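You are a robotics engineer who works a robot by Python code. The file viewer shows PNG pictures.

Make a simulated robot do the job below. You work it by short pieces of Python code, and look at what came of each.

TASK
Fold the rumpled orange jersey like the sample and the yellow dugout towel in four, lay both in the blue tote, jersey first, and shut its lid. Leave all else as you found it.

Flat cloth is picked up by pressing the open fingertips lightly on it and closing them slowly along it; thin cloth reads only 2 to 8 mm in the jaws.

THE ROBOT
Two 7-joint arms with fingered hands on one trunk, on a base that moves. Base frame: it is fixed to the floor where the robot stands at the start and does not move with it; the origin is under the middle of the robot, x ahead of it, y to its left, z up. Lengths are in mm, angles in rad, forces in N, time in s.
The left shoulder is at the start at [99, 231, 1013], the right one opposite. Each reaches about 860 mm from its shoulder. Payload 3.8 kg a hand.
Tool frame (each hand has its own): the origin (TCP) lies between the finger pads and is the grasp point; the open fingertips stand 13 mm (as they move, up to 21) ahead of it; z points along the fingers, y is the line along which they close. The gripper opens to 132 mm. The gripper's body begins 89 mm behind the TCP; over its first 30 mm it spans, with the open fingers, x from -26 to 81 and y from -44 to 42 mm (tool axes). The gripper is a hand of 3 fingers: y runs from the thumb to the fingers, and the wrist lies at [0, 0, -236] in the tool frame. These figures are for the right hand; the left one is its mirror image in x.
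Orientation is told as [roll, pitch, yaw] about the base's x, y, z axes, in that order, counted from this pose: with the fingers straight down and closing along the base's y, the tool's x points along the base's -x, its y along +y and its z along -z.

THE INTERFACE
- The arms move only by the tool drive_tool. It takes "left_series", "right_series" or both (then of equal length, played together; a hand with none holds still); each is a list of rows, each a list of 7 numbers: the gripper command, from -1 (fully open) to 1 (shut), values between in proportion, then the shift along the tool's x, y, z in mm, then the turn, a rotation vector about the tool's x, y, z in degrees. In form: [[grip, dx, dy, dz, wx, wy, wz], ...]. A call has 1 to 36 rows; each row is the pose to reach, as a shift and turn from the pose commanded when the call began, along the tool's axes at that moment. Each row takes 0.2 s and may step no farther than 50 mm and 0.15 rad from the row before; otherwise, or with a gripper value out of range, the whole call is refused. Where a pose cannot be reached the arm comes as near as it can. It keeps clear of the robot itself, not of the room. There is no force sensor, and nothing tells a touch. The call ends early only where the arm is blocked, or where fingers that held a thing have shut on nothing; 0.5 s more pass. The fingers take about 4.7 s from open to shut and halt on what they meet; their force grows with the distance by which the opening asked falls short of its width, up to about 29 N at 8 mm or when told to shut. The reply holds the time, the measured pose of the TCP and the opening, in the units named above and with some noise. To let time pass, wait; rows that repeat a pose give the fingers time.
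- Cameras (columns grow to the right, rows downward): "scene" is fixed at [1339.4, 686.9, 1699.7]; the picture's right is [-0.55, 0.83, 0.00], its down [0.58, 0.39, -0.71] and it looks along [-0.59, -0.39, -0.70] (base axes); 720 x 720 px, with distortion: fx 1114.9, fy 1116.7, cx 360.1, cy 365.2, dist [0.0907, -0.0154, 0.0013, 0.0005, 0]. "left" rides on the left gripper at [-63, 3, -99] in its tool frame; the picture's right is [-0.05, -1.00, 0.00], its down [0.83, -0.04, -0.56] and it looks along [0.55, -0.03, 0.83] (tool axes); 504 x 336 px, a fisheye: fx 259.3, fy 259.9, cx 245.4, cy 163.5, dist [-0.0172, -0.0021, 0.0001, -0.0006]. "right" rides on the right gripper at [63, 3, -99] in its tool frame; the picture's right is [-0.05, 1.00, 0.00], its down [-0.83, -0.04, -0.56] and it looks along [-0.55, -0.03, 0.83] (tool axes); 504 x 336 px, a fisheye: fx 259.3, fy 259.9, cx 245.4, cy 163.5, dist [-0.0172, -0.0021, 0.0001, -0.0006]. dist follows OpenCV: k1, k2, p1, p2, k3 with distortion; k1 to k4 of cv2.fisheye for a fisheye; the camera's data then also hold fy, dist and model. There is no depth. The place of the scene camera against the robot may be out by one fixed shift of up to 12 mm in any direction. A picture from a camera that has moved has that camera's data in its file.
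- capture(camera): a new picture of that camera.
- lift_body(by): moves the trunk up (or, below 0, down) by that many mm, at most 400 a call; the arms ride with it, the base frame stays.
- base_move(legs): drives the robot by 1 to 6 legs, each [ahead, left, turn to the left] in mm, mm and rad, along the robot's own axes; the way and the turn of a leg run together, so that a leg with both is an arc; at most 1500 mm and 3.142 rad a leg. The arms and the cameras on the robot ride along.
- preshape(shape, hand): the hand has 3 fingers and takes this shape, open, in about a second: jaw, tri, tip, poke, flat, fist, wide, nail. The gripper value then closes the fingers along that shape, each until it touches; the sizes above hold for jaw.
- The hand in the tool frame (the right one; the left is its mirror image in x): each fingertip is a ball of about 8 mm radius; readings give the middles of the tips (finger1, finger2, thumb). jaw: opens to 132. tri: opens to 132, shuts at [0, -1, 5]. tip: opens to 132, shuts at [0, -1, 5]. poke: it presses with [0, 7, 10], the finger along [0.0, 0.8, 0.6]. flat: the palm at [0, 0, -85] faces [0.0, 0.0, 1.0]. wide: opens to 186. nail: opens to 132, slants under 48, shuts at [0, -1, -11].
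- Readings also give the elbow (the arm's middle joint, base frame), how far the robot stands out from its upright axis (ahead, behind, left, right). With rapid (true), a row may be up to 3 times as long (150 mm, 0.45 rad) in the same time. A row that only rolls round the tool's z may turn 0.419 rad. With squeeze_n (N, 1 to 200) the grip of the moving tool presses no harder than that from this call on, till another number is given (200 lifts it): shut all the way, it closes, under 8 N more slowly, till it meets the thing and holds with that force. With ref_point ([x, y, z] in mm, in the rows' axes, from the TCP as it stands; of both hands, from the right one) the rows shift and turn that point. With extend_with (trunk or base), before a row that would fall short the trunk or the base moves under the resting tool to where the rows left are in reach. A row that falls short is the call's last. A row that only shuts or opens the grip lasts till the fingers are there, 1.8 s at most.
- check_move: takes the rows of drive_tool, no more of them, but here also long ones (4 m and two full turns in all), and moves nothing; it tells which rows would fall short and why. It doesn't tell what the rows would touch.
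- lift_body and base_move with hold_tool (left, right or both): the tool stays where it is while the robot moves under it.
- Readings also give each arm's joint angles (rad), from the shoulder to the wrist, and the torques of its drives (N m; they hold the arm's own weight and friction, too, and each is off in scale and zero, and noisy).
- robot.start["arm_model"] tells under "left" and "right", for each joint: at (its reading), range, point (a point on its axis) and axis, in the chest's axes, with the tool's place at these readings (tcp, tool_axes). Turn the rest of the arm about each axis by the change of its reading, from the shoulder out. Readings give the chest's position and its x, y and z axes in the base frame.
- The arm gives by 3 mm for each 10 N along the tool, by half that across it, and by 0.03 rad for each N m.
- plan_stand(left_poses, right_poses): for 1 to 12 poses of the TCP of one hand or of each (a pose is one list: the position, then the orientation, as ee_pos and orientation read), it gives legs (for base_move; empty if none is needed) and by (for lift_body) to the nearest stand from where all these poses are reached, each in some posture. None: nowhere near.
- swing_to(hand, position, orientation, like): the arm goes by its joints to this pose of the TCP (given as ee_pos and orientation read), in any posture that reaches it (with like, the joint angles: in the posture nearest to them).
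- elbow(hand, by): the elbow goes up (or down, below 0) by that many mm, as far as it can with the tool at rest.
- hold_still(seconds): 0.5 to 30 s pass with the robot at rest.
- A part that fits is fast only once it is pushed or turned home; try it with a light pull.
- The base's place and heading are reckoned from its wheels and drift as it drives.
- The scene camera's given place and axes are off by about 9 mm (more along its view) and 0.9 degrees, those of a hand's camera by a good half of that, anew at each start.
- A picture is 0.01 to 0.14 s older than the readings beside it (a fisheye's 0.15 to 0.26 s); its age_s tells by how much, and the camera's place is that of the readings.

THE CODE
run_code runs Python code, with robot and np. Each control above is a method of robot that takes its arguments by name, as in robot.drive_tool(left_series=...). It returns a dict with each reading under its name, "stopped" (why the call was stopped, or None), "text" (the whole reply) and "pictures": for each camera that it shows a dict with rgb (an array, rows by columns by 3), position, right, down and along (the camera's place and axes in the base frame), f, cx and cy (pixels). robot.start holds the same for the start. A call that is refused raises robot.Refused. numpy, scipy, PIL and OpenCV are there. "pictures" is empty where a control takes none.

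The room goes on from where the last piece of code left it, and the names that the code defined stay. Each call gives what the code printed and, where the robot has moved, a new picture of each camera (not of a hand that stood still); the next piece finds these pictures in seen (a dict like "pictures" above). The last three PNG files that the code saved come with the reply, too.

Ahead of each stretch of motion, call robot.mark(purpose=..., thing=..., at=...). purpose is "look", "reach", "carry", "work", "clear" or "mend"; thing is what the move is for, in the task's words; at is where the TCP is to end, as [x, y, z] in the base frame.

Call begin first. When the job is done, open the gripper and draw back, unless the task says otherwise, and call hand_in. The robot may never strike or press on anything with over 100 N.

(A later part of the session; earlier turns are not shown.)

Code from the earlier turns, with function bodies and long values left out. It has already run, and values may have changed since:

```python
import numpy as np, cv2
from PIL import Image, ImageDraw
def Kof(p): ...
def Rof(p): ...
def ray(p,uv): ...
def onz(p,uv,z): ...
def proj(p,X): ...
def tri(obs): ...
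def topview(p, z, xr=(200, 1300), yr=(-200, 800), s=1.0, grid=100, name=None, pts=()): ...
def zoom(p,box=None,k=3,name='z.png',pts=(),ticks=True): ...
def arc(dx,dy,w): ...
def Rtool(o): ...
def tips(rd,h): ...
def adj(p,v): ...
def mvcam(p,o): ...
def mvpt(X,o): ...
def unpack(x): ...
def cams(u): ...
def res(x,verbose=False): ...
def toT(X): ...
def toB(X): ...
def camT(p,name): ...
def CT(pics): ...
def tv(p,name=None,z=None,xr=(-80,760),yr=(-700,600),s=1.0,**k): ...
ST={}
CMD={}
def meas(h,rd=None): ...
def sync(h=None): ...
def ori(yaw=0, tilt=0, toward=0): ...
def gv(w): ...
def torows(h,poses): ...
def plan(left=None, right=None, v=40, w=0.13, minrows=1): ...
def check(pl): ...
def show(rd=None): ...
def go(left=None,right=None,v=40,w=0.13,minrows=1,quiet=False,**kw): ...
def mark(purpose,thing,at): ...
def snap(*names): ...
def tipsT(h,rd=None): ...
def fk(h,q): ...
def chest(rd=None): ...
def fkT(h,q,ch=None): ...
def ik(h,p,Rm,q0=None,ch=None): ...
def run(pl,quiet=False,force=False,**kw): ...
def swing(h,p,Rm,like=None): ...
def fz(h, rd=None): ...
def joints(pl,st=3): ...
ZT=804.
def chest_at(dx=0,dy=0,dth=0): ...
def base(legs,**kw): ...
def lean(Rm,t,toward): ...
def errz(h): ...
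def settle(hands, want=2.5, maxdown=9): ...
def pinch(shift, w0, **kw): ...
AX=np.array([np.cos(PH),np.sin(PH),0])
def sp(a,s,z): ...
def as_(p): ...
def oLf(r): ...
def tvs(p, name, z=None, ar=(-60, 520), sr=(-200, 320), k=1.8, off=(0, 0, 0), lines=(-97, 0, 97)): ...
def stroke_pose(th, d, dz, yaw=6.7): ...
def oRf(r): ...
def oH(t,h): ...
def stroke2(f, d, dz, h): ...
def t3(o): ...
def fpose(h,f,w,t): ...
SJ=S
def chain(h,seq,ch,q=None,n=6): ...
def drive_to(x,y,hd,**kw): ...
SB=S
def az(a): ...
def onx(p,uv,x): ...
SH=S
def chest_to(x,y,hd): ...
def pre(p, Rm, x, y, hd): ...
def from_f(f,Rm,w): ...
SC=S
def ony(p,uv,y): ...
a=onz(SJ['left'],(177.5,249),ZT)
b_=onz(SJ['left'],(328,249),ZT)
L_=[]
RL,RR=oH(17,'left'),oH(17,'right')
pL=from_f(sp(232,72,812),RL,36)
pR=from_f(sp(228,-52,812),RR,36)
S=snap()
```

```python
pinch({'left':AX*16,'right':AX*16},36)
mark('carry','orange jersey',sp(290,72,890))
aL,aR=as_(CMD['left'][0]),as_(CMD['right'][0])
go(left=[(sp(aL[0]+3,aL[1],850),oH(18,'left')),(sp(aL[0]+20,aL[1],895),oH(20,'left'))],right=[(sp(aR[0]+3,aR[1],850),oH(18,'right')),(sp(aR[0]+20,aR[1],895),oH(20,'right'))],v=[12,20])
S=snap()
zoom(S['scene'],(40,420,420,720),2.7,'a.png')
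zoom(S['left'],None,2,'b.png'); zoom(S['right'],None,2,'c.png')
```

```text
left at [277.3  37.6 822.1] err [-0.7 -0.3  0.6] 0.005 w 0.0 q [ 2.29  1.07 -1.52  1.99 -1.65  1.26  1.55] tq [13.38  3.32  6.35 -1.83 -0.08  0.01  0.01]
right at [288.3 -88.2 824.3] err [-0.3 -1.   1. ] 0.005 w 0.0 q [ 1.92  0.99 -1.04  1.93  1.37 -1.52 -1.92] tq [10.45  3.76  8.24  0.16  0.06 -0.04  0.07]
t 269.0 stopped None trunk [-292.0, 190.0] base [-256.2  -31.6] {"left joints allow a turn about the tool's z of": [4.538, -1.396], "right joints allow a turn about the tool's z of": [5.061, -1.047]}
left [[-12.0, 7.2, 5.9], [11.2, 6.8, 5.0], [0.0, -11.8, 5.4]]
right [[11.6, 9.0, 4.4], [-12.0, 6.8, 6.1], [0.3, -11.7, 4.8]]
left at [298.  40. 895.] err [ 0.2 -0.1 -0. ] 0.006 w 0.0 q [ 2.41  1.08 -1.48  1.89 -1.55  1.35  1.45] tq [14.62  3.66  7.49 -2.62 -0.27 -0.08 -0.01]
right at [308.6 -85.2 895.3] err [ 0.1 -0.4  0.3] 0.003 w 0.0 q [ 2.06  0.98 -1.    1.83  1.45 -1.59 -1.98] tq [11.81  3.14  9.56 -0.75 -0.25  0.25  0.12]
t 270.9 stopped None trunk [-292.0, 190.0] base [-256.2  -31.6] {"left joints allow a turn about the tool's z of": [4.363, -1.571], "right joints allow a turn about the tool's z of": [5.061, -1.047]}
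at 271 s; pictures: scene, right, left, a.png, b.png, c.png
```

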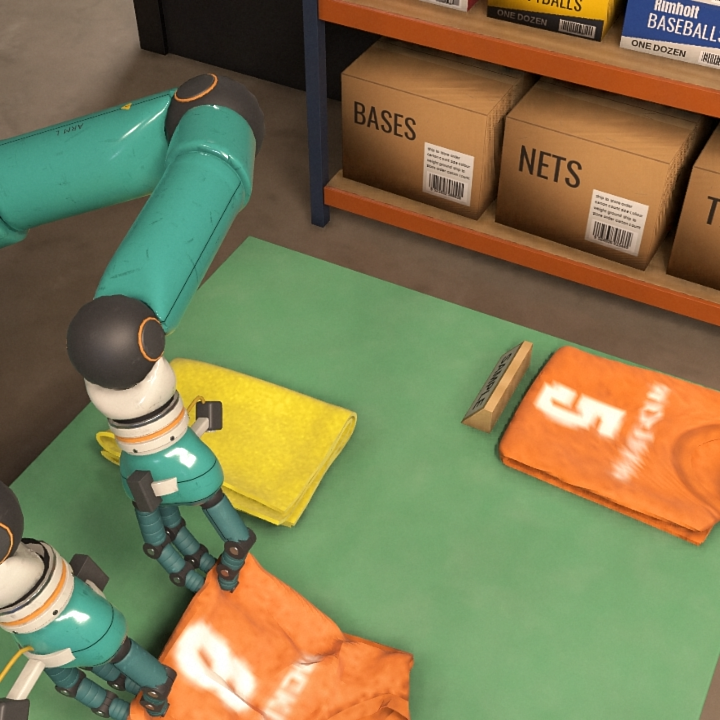

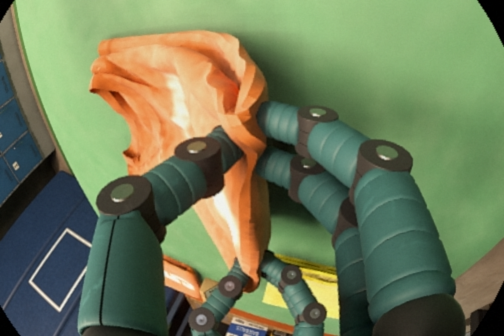

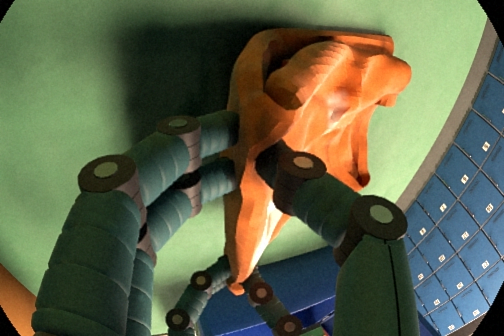

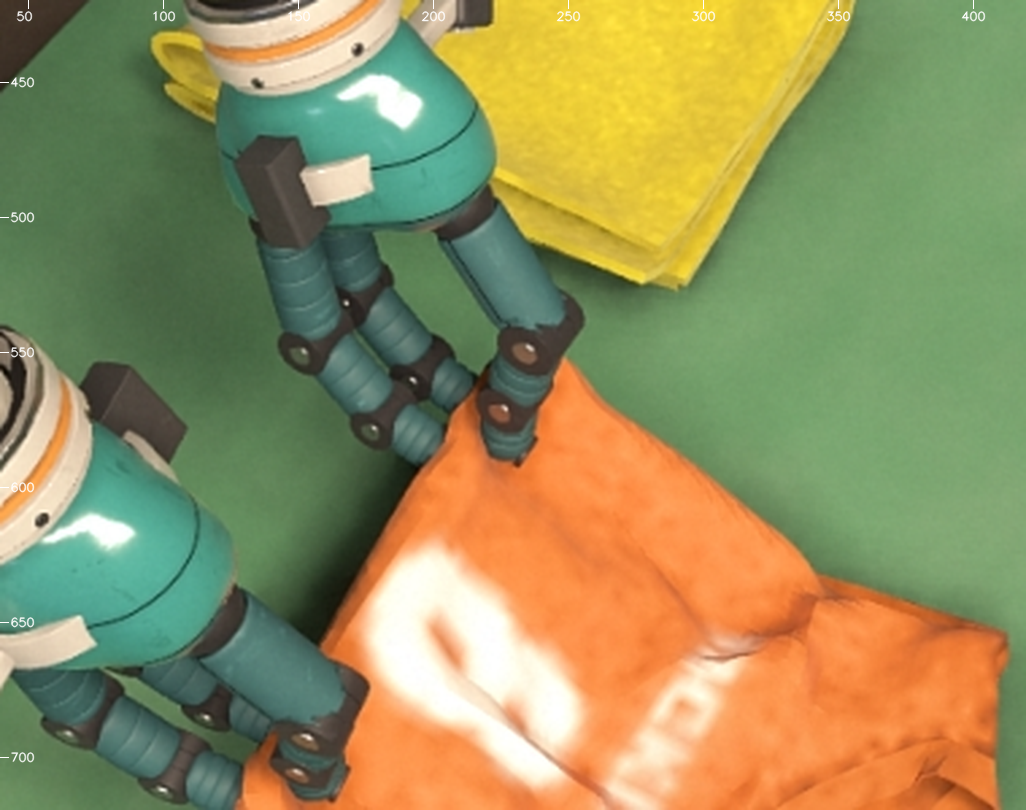

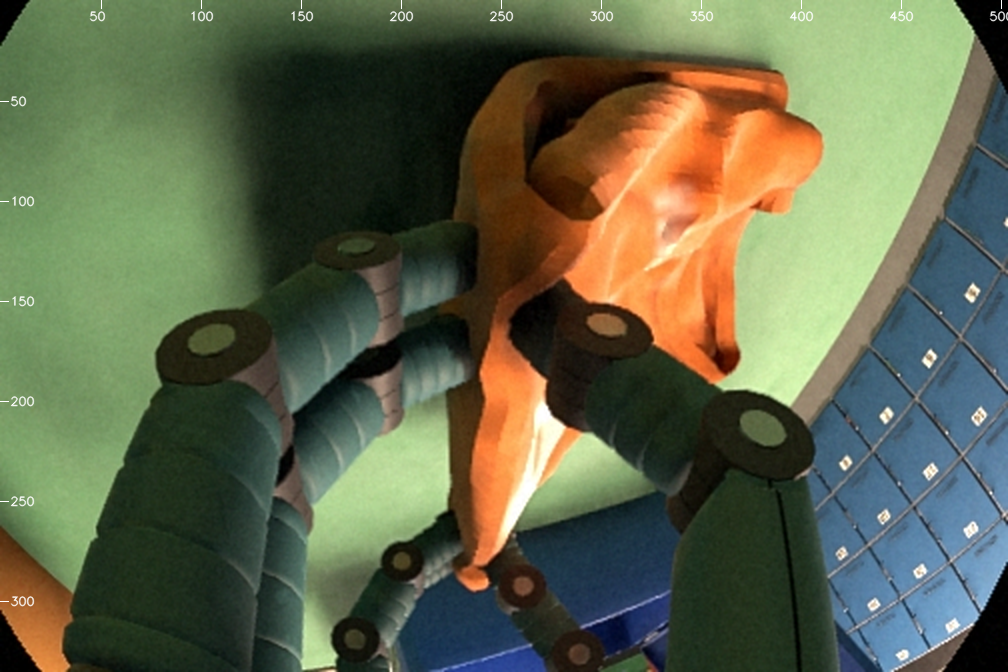

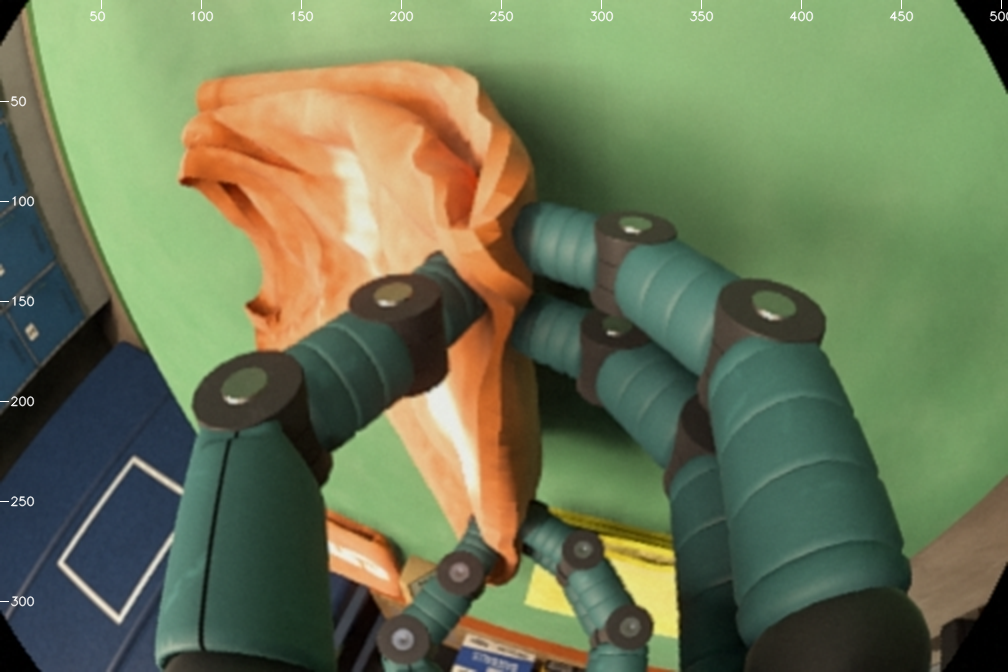

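```python
def oT(t,h,yaw=90): return lean(ori(yaw,8,yaw-180 if h=='left' else yaw),t,yaw-90)
YC=-441
for ST4 in [(-230,-280,-0.17),(-225,-280,-0.22)]:
    ch=chest_to(*ST4); print(ST4)
    for h,y in(('left',YC+63),('right',YC-63)):
        chain(h,[((300,y,900),oT(20,h)),((440,y,1165),oT(50,h)),((570,y,1060),oT(55,h)),((480,y,950),oT(30,h)),((400,y,840),oT(3,h))],ch)
zoom(SB['left'],(150,220,330,336),5,'a.png')
print([onz(SB['left'],u,z).round(0).tolist() for u in [(185,250),(218,240),(290,290)] for z in (300,500)])
```

```text
(-230, -280, -0.17)
left [ 440 -378 1165] [2.77, 0.77, -1.47, 1.22, -1.75, 1.44, 1.16] 0.0
left [ 570 -378 1060] [2.53, 0.67, -1.56, 0.98, -1.93, 1.11, 1.08] 0.0
left [ 480 -378  950] [2.44, 0.73, -1.5, 1.17, -1.64, 1.31, 1.14] 0.0
left [ 400 -378  840] [2.27, 0.69, -1.44, 1.13, -1.36, 1.45, 1.1] 0.0
right [ 440 -504 1165] [2.4, 0.98, -0.9, 1.29, 1.3, -1.48, -2.53] 0.0
right [ 570 -504 1060] [2.24, 0.77, -0.97, 0.94, 1.17, -1.09, -2.7] 0.0
right [ 480 -504  950] [2.15, 0.85, -0.99, 1.15, 1.36, -1.43, -2.59] 0.0
right [ 400 -504  840] [2.04, 0.8, -1.03, 1.08, 1.55, -1.68, -2.58] 0.0
(-225, -280, -0.22)
left [ 440 -378 1165] [2.78, 0.85, -1.48, 1.31, -1.76, 1.48, 1.2] 0.0
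left [ 570 -378 1060] [2.53, 0.78, -1.57, 1.1, -1.96, 1.14, 1.15] 0.0
left [ 480 -378  950] [2.44, 0.83, -1.51, 1.27, -1.65, 1.33, 1.2] 0.0
left [ 400 -378  840] [2.27, 0.79, -1.45, 1.24, -1.35, 1.43, 1.16] 0.0
right [ 440 -504 1165] [2.42, 0.92, -0.91, 1.26, 1.3, -1.46, -2.54] 0.0
right [ 570 -504 1060] [2.27, 0.7, -0.98, 0.87, 1.18, -1.07, -2.73] 0.0
right [ 480 -504  950] [2.17, 0.78, -1.0, 1.09, 1.36, -1.42, -2.61] 0.0
right [ 400 -504  840] [2.07, 0.72, -1.04, 1.03, 1.54, -1.68, -2.6] 0.0
[[-551.0, -220.0, 300.0], [-354.0, -22.0, 500.0], [-372.0, -223.0, 300.0], [-225.0, -25.0, 500.0], [-271.0, -811.0, 300.0], [-153.0, -447.0, 500.0]]
at 271 s; pictures: a.png
```

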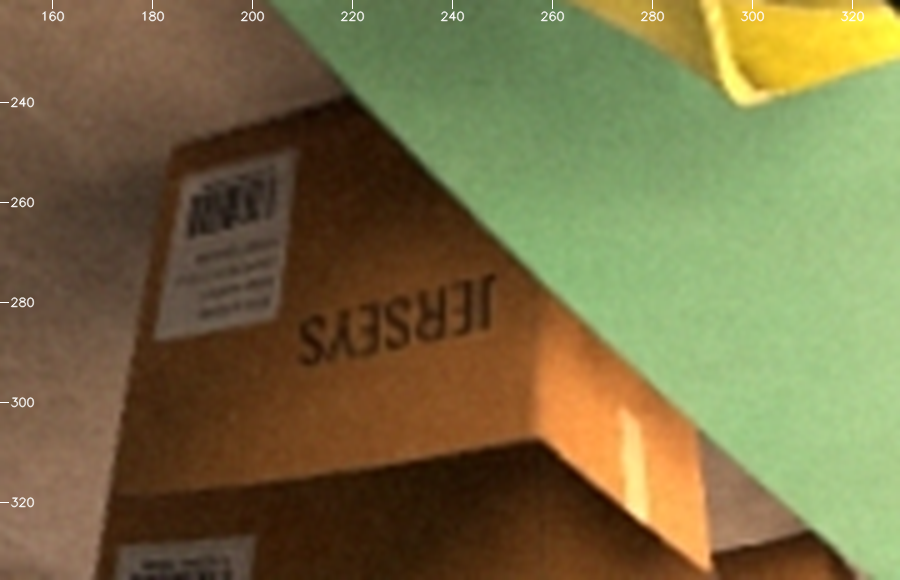

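```python
a=onz(SB['left'],(184,249),0); b_=onz(SB['left'],(218,239),0); print(a,b_)
print('top of first carton',ony(SB['left'],(257,307),b_[1]),ony(SB['left'],(173,319),a[1]))
ims=[]
for k in ['C12','C16','C20','C23']:
    for h in ('left','right'):
        c=globals()[k].get(h)
        if c is not None: ims.append(tv(c,None,z=0,xr=(-1100,200),yr=(-1100,400),s=0.25,grid=200))
Image.fromarray(np.vstack([np.hstack(ims[:4]),np.hstack(ims[4:8])]) if len(ims)>=8 else np.hstack(ims)).save('a.png')
```

```text
[-846.5 -504.6    0. ] [-586.5 -513.3    0. ]
top of first carton [-336.9 -513.3  507.3] [-830.8 -504.6  502.8]
at 271 s; pictures: a.png
```

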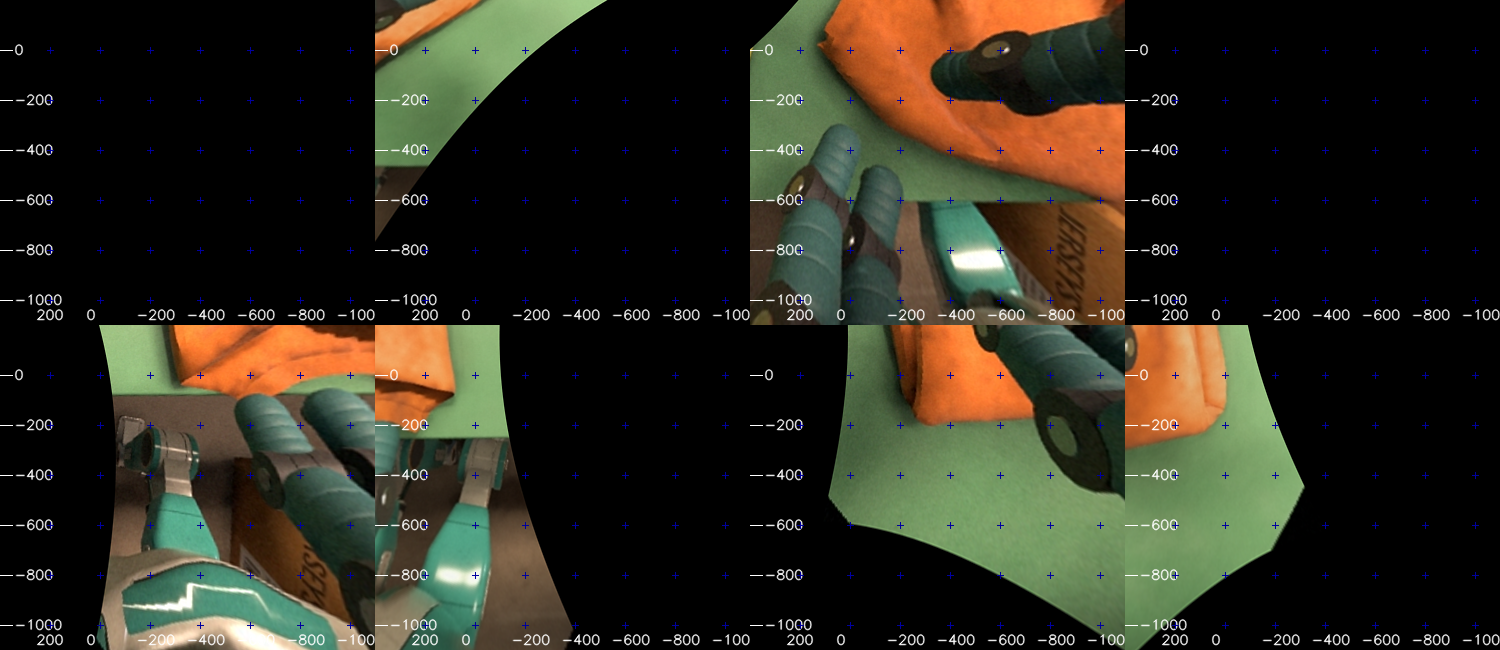

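```python
ST4=(-232,-258,-0.23)
tL,tR=np.array([430,YC+63,1160.]),np.array([430,YC-63,1160.])
pL,RL=pre(tL,oT(45,'left'),*ST4); pR,RR=pre(tR,oT(45,'right'),*ST4); print(pL,pR)
mark('carry','orange jersey',pL)
pl=plan(left=[(sp(335,72.7,980),oH(25,'left')),(sp(385,76,1060),oH(33,'left')),(pL,RL)],right=[(sp(331,-52.7,980),oH(25,'right')),(sp(385,-50,1060),oH(33,'right')),(pR,RR)],v=24)
print([round(np.linalg.norm(a[0]-b[0])) for a,b in zip(pl['left'],pl['right'])]); run(pl)
S=snap()
zoom(S['scene'],(100,300,560,720),2.3,'a.png')
zoom(S['left'],None,2,'b.png'); zoom(S['right'],None,2,'c.png')
```

```text
[ 415.4    8.5 1160. ] [ 445.3 -113.9 1160. ]
[125, 125, 125, 125, 126, 126, 126, 126, 126, 126, 126, 126, 126]
left at [ 415.7    8.3 1159.4] err [ 0.3 -0.2 -0.6] 0.006 w 0.0 q [ 2.76  0.76 -1.44  1.17 -1.72  1.53  1.15] tq [15.03  4.71  5.7  -3.07 -0.71 -0.52  0.  ]
right at [ 445.5 -114.8 1159.9] err [ 0.3 -0.9 -0.1] 0.004 w 0.0 q [ 2.44  0.89 -0.9   1.14  1.36 -1.53 -2.63] tq [12.14  1.97  7.41  0.19 -0.26  0.98  0.08]
t 274.8 stopped None trunk [-292.0, 190.0] base [-256.2  -31.6] {"left joints allow a turn about the tool's z of": [4.014, -1.92], "right joints allow a turn about the tool's z of": [5.76, -0.349]}
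at 275 s; pictures: scene, right, left, a.png, b.png, c.png
```

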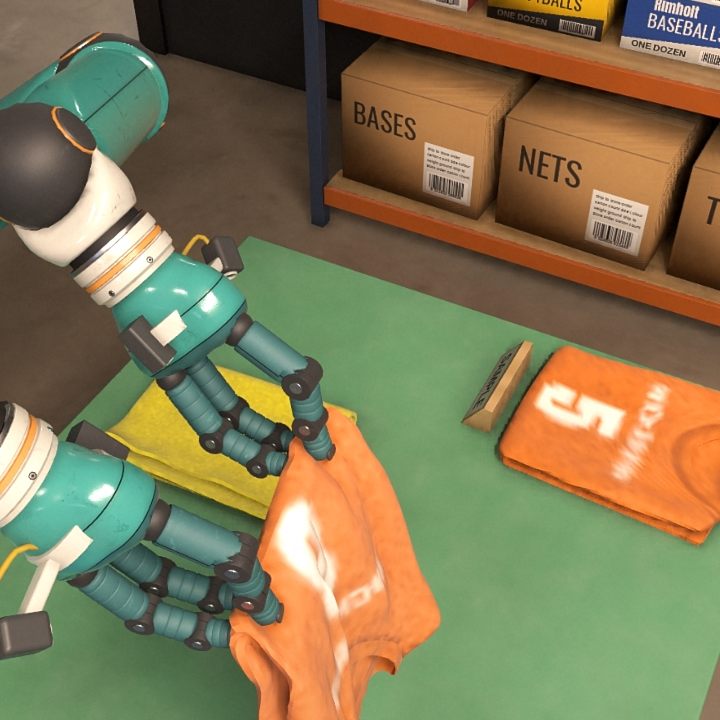

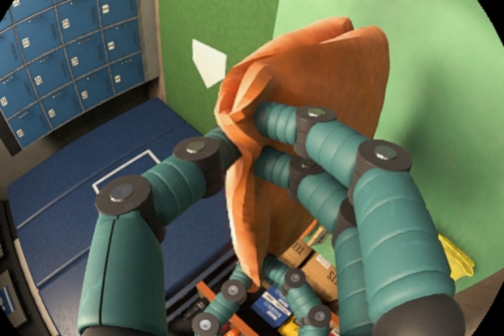

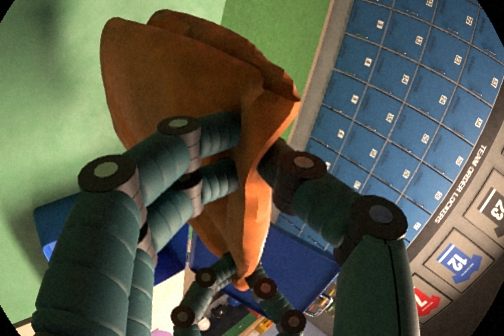

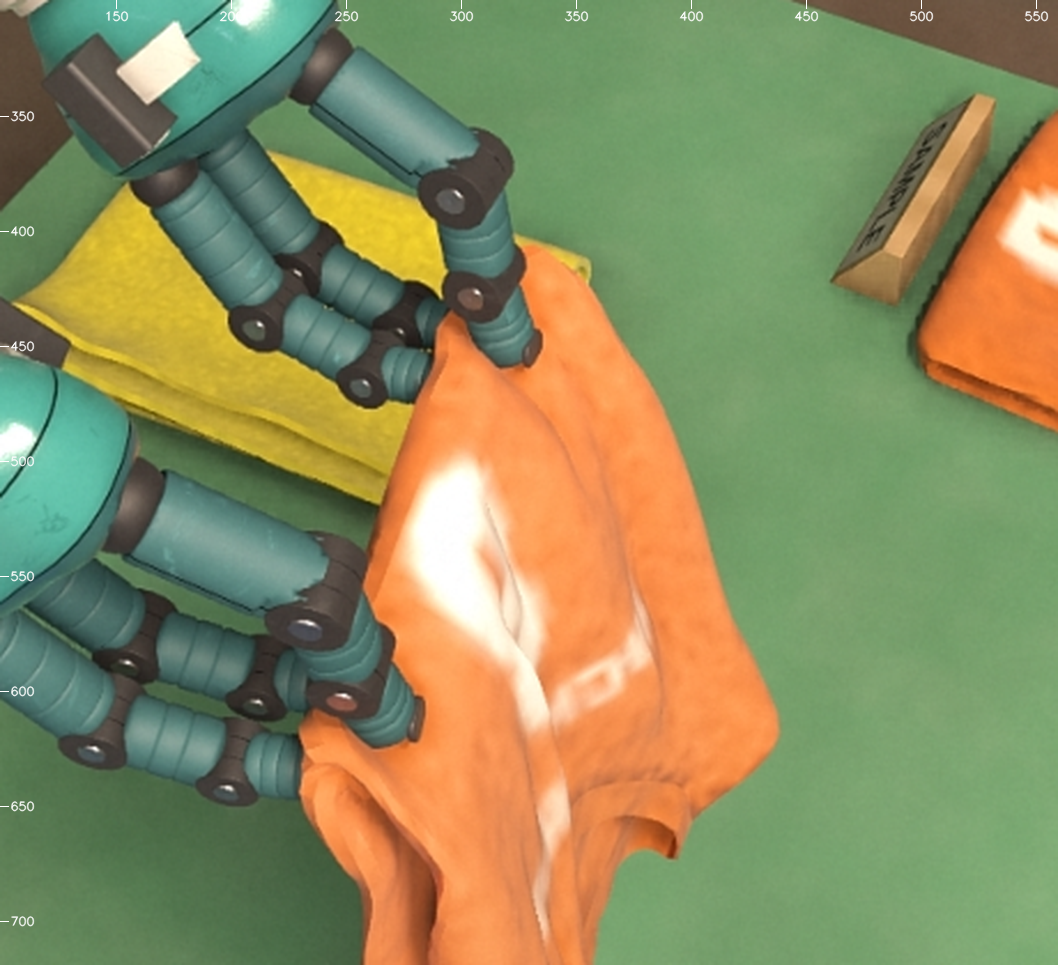

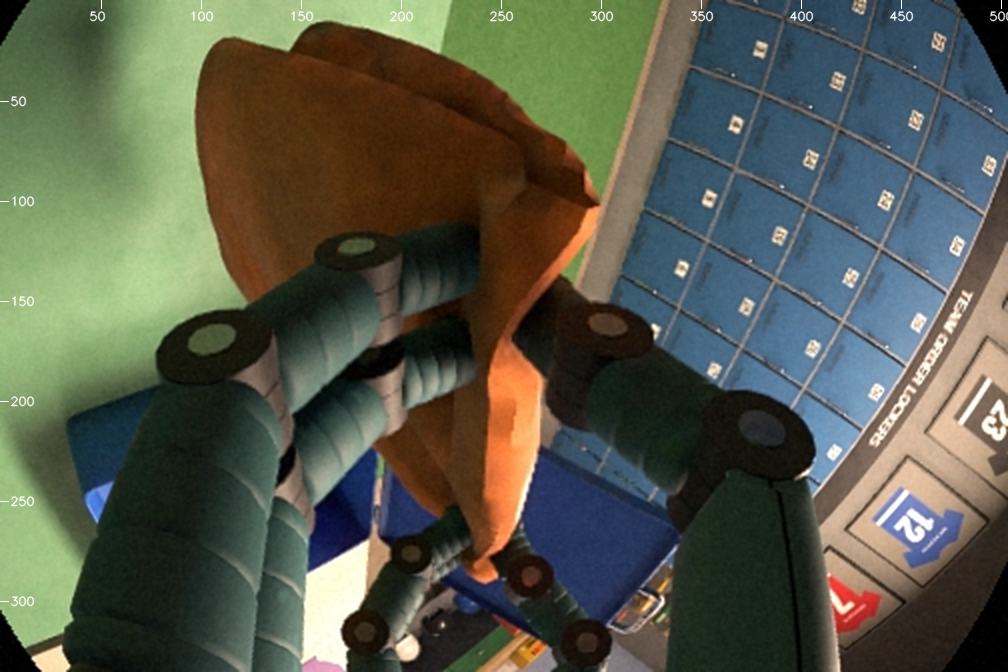

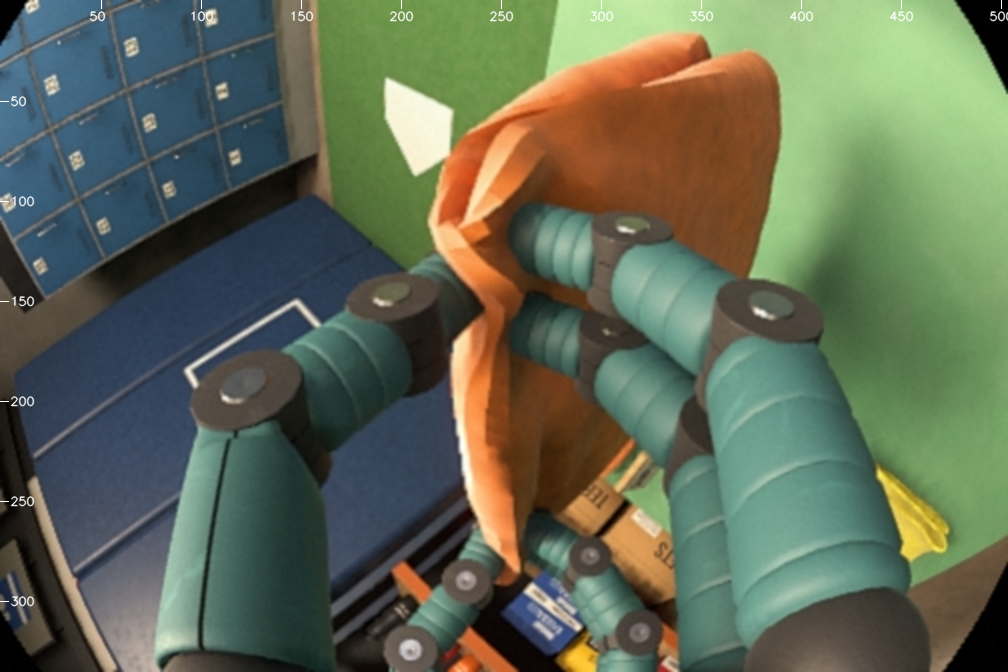

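```python
SD=S
c,e=tri([(S['scene'],(437,620)),(S['left'],(160,11))]); print('left shoulder',c,e)
for n,u in [('left',(110,19)),('right',(381,27)),('right',(348,17))]:
    o=np.array(S[n]['position']); d=ray(S[n],u)[0]; T=meas(n)[0]
    t=np.linspace(50,400,351); P_=o+t[:,None]*d; k=np.argmin(abs(np.linalg.norm(P_-T,axis=1)-212)+(t<150)*1e3); print(n,u,P_[k].round())
assert c[2]>935
mark('carry','orange jersey',tL)
drive_to(*ST4)
S=snap(); SE=S
zoom(S['left'],None,2,'b.png'); zoom(S['right'],None,2,'c.png')
Image.fromarray(np.hstack([tv(S[n],None,z=902,xr=(220,760),yr=(-700,-200),s=1.3,grid=50) for n in('left','right')])).save('a.png')
```

```text
left shoulder [492.1  56.7 930.9] [0.8, 0.8]
left (110, 19) [425.  47. 951.]
right (381, 27) [ 463. -135.  950.]
right (348, 17) [ 499. -130.  955.]
Traceback (most recent call last):
  File "code119", line 6, in <module>
    assert c[2]>935
           ^^^^^^^^
AssertionError
at 275 s; pictures: none, as the robot has not moved
```

```python
mark('carry','orange jersey',tL)
drive_to(*ST4)
S=snap(); SE=S
zoom(S['left'],None,2,'b.png'); zoom(S['right'],None,2,'c.png')
Image.fromarray(np.hstack([tv(S[n],None,z=902,xr=(220,760),yr=(-700,-200),s=1.3,grid=50) for n in('left','right')])).save('a.png')
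```

```text
left at [ 430.8 -342.7 1159.6] err [0. 0. 0.] 0.0 w 0.0 q [ 2.76  0.76 -1.44  1.17 -1.72  1.53  1.15] tq [15.77  3.86  5.9  -3.54 -0.66 -0.38 -0.01]
right at [ 433.  -468.8 1159.6] err [0. 0. 0.] 0.0 w 0.0 q [ 2.44  0.89 -0.9   1.14  1.36 -1.53 -2.63] tq [12.24  2.35  7.69  0.11 -0.18  0.98  0.09]
t 283.8 stopped stopped in leg 1: the robot was blocked; the commanded pose is now the measured one trunk [-292.0, 190.0] base [-234.7 -235.7] {'stopped in leg 1': 'the robot was blocked; the commanded pose is now the measured one'}
heading T -0.21
at 284 s; pictures: scene, right, left, b.png, c.png, a.png
```

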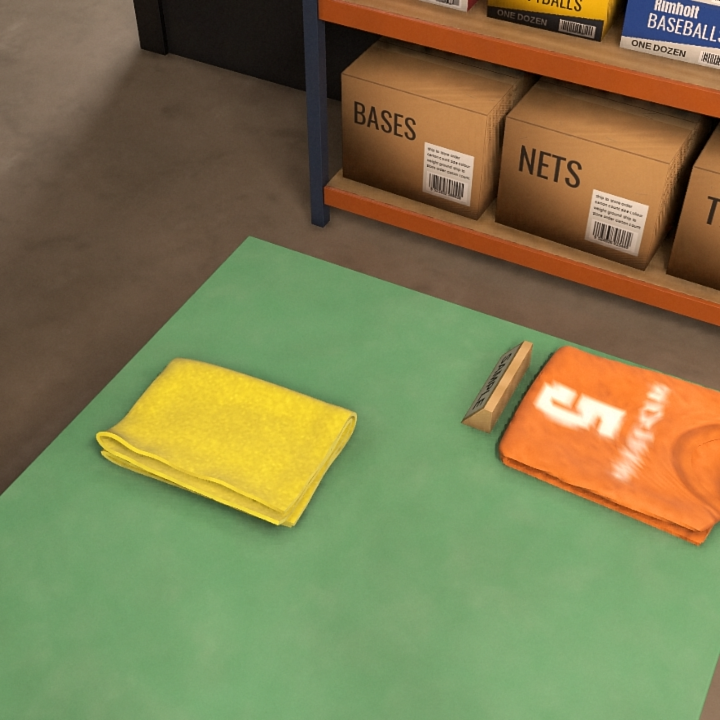

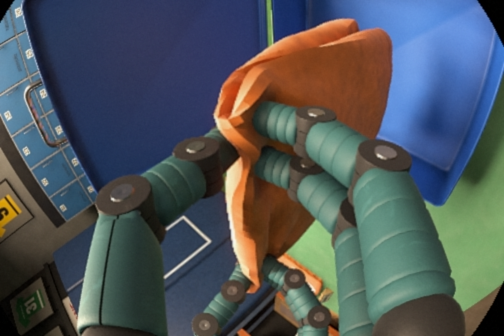

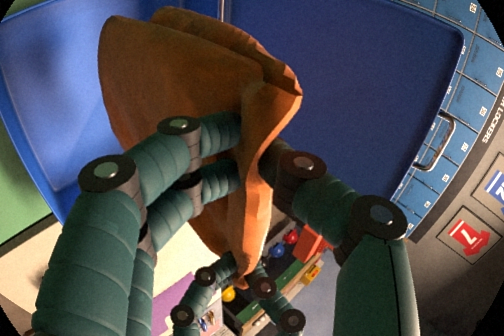

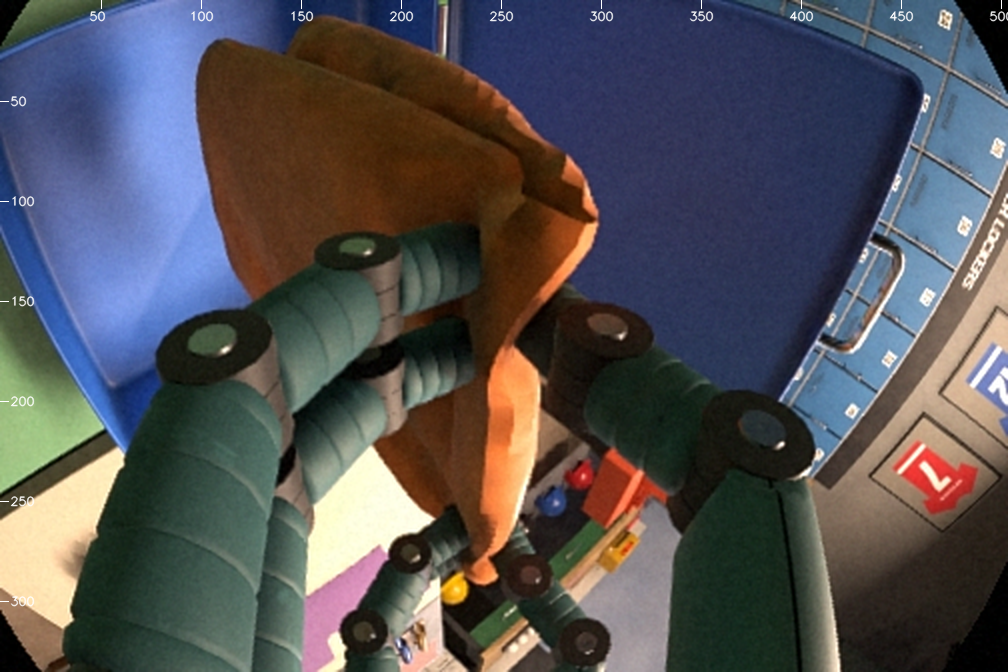

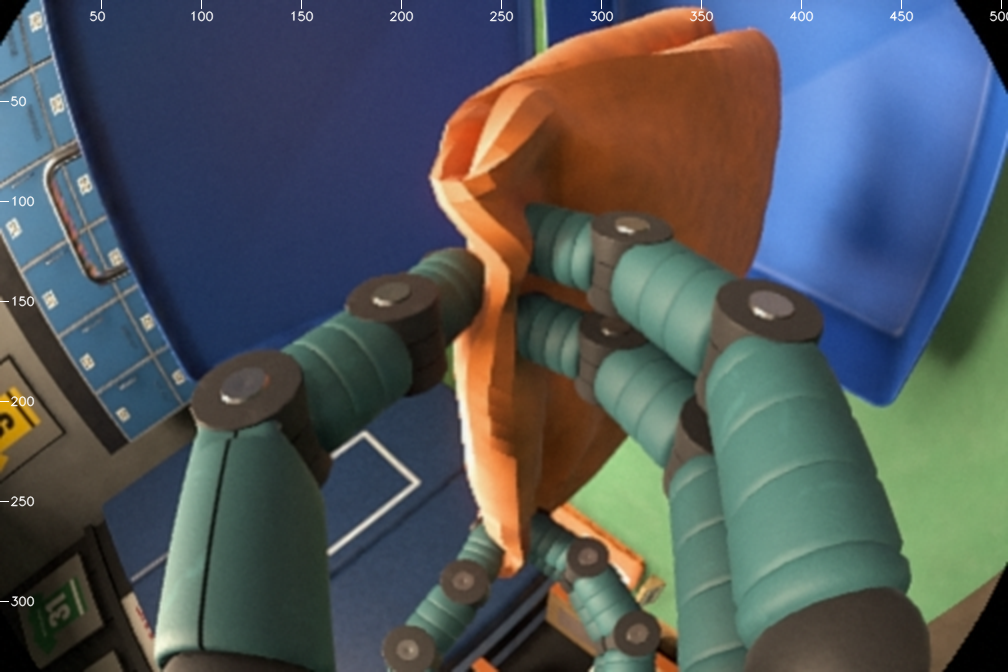

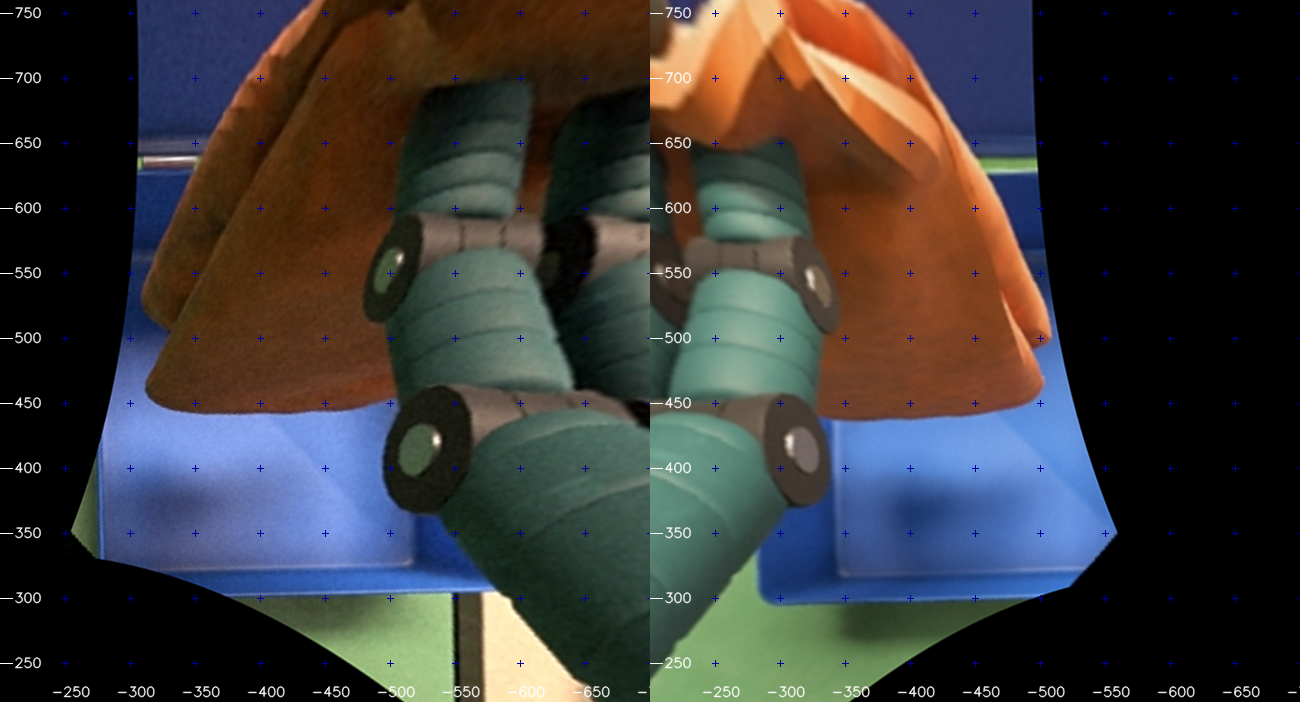

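```python
print(ST['r']['text'][:400]); print(ST['r']['stands out'],ST['r']['left_fingertips'],ST['r']['right_fingertips'])
print('floor near-left',onz(S['right'],(449,167),808),'floor near-right',onz(S['left'],(55,193),808))
print('floor near edge',onz(S['right'],(490,45),808),onz(S['left'],(12,80),808),'left edge',onz(S['right'],(378,140),808))
print('rim near-left',onz(S['right'],(444,203),902),'rim left',onz(S['left'],(40,13),902),'rim near',onz(S['left'],(40,190),902))
print('far rim',onz(S['right'],(273,10),902),onz(S['left'],(216,10),902))
print('handle',tri([(S['left'],(435,119)),(S['right'],(62,136))]),tri([(S['left'],(410,171)),(S['right'],(38,74))]))
print('handle out',tri([(S['left'],(449,130)),(S['right'],(47,138))]),tri([(S['left'],(425,175)),(S['right'],(24,85))]))
print('lid top-left',tri([(S['left'],(460,38)),(SH['right'],(305,218))]))
```

```text
clock: 283.8
left_ee_pos: [1264.4, 450.3, 1159.6]
left_orientation: [-0.792, 0.096, -3.105]
left_grip_width: 0.0
left_shape: jaw
left_fingertips: [[-12.0, 6.1, 6.5], [12.3, 5.7, 5.2], [-0.1, -13.0, 4.9]]
left_joint angles: [2.761, 0.763, -1.442, 1.166, -1.716, 1.531, 1.152]
left_joint torques: [15.77, 3.86, 5.9, -3.54, -0.66, -0.38, -0.01]
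left_elbow: [1009.0, 157.2, 1206.1]
right_ee_pos: [1389.5,
[730.0, 290.0, 320.0, 400.0] [[-12.0, 6.1, 6.5], [12.3, 5.7, 5.2], [-0.1, -13.0, 4.9]] [[12.2, 8.0, 4.0], [-12.8, 7.1, 4.8], [0.3, -11.7, 4.8]]
floor near-left [ 302.3 -289.7  808. ] floor near-right [ 312.3 -588.8  808. ]
floor near edge [ 311.8 -509.   808. ] [ 319.1 -363.2  808. ] left edge [ 447.5 -269.5  808. ]
rim near-left [ 295.3 -289.4  902. ] rim left [ 379.4 -280.4  902. ] rim near [ 307.2 -498.5  902. ]
far rim [ 626.4 -481.5  902. ] [ 625.3 -322.2  902. ]
handle (array([ 728.7, -385.7, 1229.5]), [1.7, 1.7]) (array([ 735. , -481.1, 1229.1]), [1.4, 1.4])
handle out (array([ 738.4, -391.7, 1253.5]), [0.2, 0.2]) (array([ 742.5, -476.4, 1253.7]), [1.8, 1.8])
lid top-left (array([ 709.2, -268.9, 1216.9]), [4.3, 4.3])
at 284 s; pictures: none, as the robot has not moved
```

```python
YC=-434
def oT(t,h,yaw=90,o=8): return lean(ori(yaw,o,yaw-180 if h=='left' else yaw),t,yaw-90)
def both(W,hw=63,yc=None,g=None):
    yc=YC if yc is None else yc
    return {h:[((w[0],yc+sg*hw,w[1]),oT(w[2],h,90,w[3] if len(w)>3 else 8),g) for w in W] for h,sg in(('left',1),('right',-1))}
mark('carry','orange jersey',[540,YC+63,1048])
pl=plan(**both([(510,1135,47),(540,1048,48)]),v=[20,16]); print(check(pl)); run(pl)
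S=snap()
zoom(S['left'],None,2,'b.png'); zoom(S['right'],None,2,'c.png')
Image.fromarray(np.hstack([tv(S[n],None,z=815,xr=(260,720),yr=(-660,-220),s=1.5,grid=50) for n in('left','right')])).save('a.png')
```

```text
every row is in reach
left fingertips at the last pose, as now bent (base frame): [[1269.0, 562.0, 1038.0], [1292.0, 562.0, 1042.0], [1279.0, 574.0, 1055.0]]
right fingertips at the last pose, as now bent (base frame): [[1417.0, 576.0, 1039.0], [1393.0, 572.0, 1041.0], [1403.0, 587.0, 1053.0]]
left at [ 539.7 -370.3 1047.4] err [-0.3  0.7 -0.6] 0.006 w 0.0 q [ 2.53  0.63 -1.5   0.92 -1.85  1.23  1.06] tq [18.05  5.54  5.7  -2.46 -0.63 -0.41  0.03]
right at [ 539.5 -496.4 1047.8] err [-0.5  0.6 -0.2] 0.005 w 0.0 q [ 2.25  0.76 -0.92  0.88  1.23 -1.22 -2.81] tq [13.99  4.37  7.24  1.58 -0.13  0.98  0.1 ]
t 287.4 stopped None trunk [-292.0, 190.0] base [-234.8 -236.1] {"left joints allow a turn about the tool's z of": [4.014, -1.92], "right joints allow a turn about the tool's z of": [6.283, -0.175]}
at 288 s; pictures: scene, right, left, b.png, c.png, a.png
```

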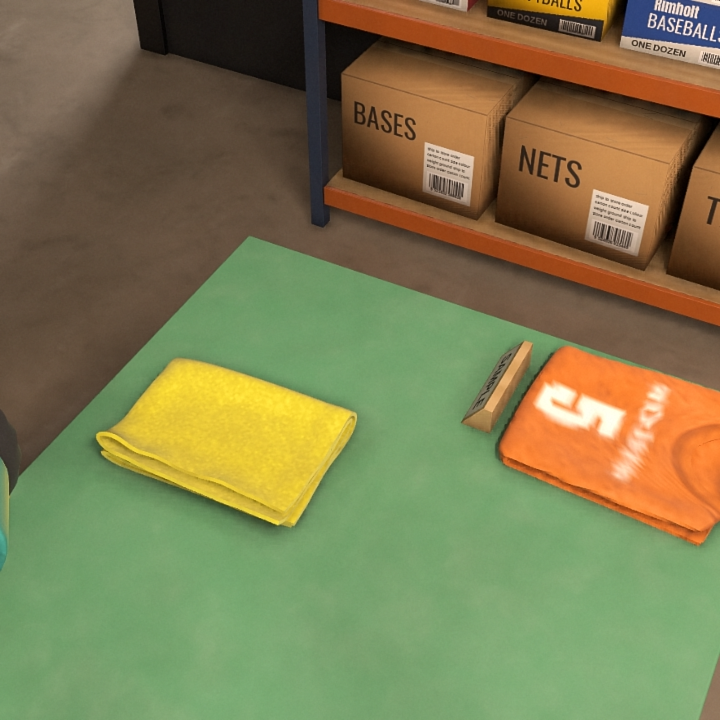

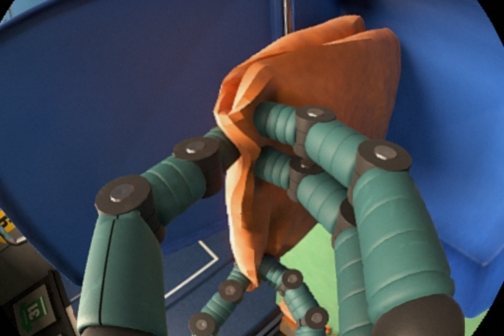

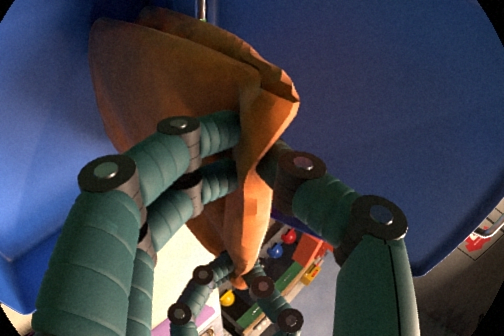

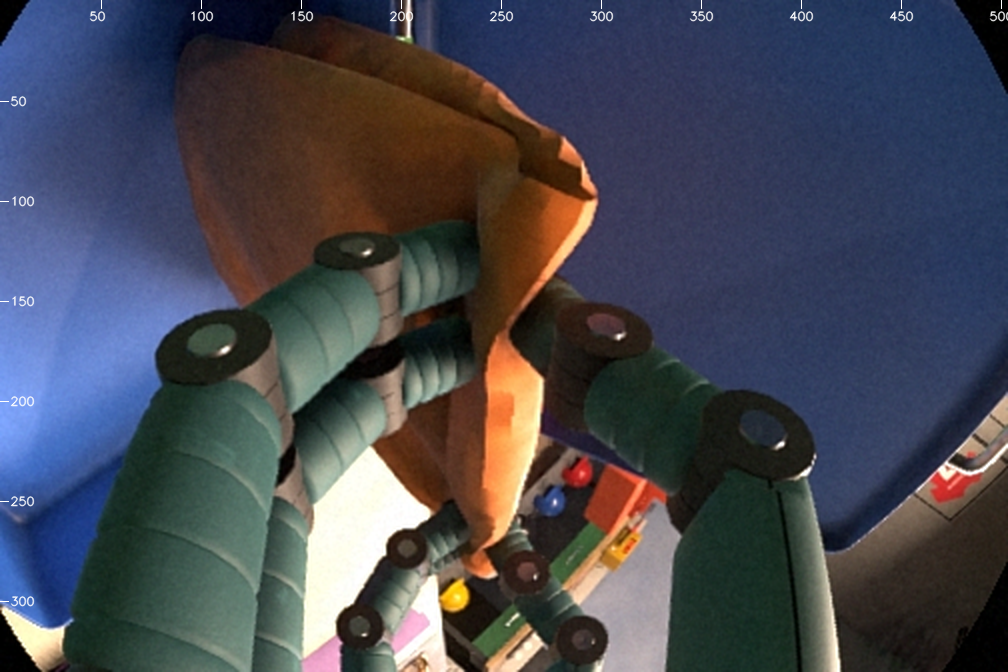

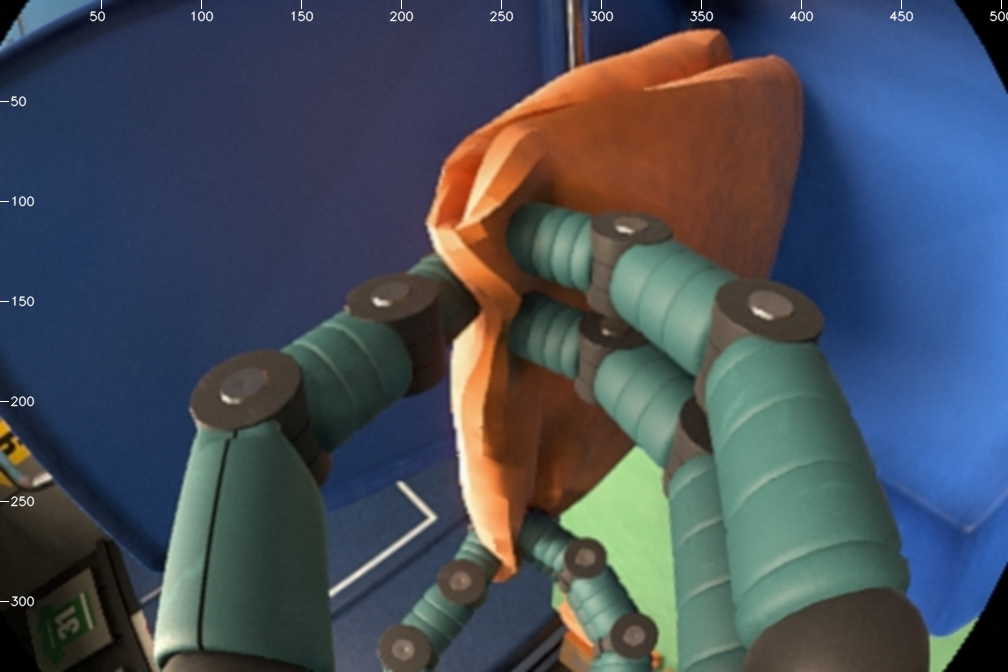

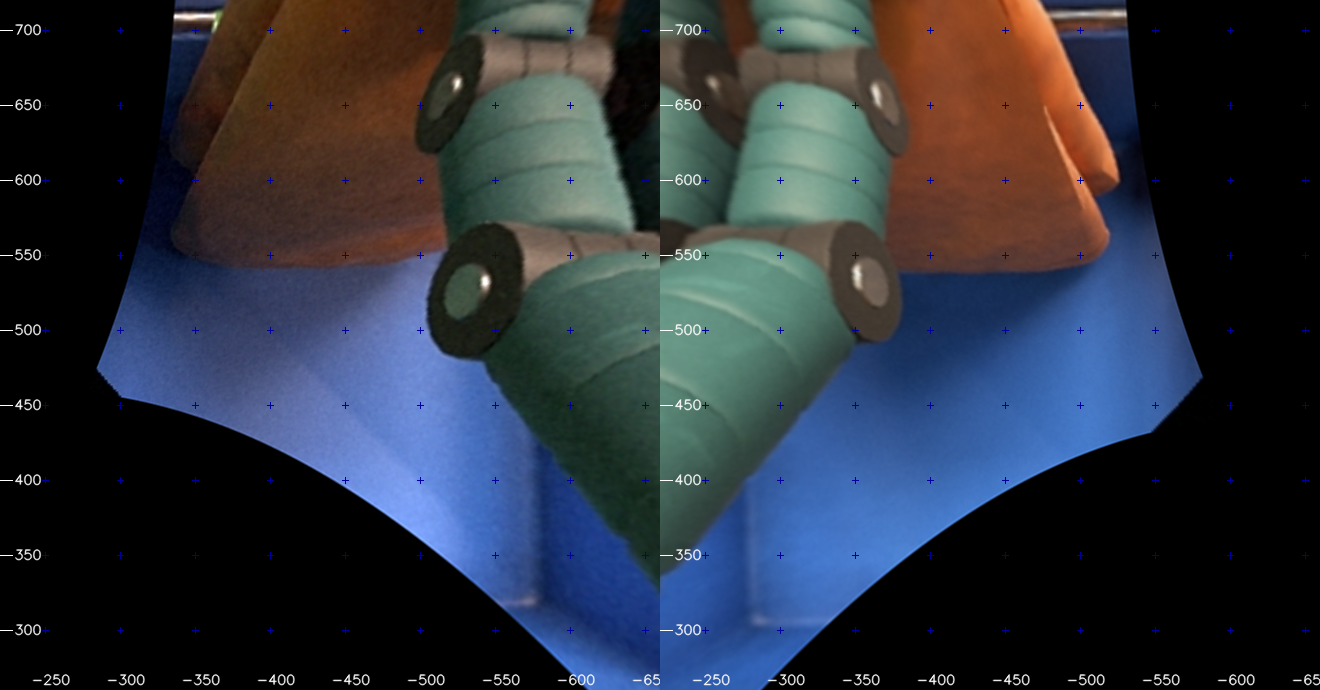

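```python
mark('carry','orange jersey',[556,YC+63,1016])
pl=plan(**both([(556,1034,50),(556,1016,50)]),v=[10,9]); run(pl)
S=snap()
zoom(S['left'],None,2,'b.png'); zoom(S['right'],None,2,'c.png')
Image.fromarray(np.hstack([tv(S[n],None,z=812,xr=(260,720),yr=(-660,-220),s=1.5,grid=50) for n in('left','right')])).save('a.png')
```

```text
left at [ 556.1 -369.4 1015.5] err [ 0.1  1.6 -0.5] 0.005 w 0.0 q [ 2.48  0.64 -1.53  0.96 -1.92  1.16  1.12] tq [18.44  5.48  5.78 -2.36 -0.6  -0.45 -0.01]
right at [ 556.2 -496.6 1016. ] err [ 0.2  0.4 -0. ] 0.003 w 0.0 q [ 2.2   0.76 -0.96  0.9   1.23 -1.11 -2.79] tq [13.75  3.38  7.65  0.84 -0.17  1.15  0.04]
t 289.6 stopped None trunk [-292.0, 190.0] base [-234.8 -236.1] {"left joints allow a turn about the tool's z of": [4.014, -1.92], "right joints allow a turn about the tool's z of": [6.283, -0.175]}
at 290 s; pictures: scene, right, left, b.png, c.png, a.png
```

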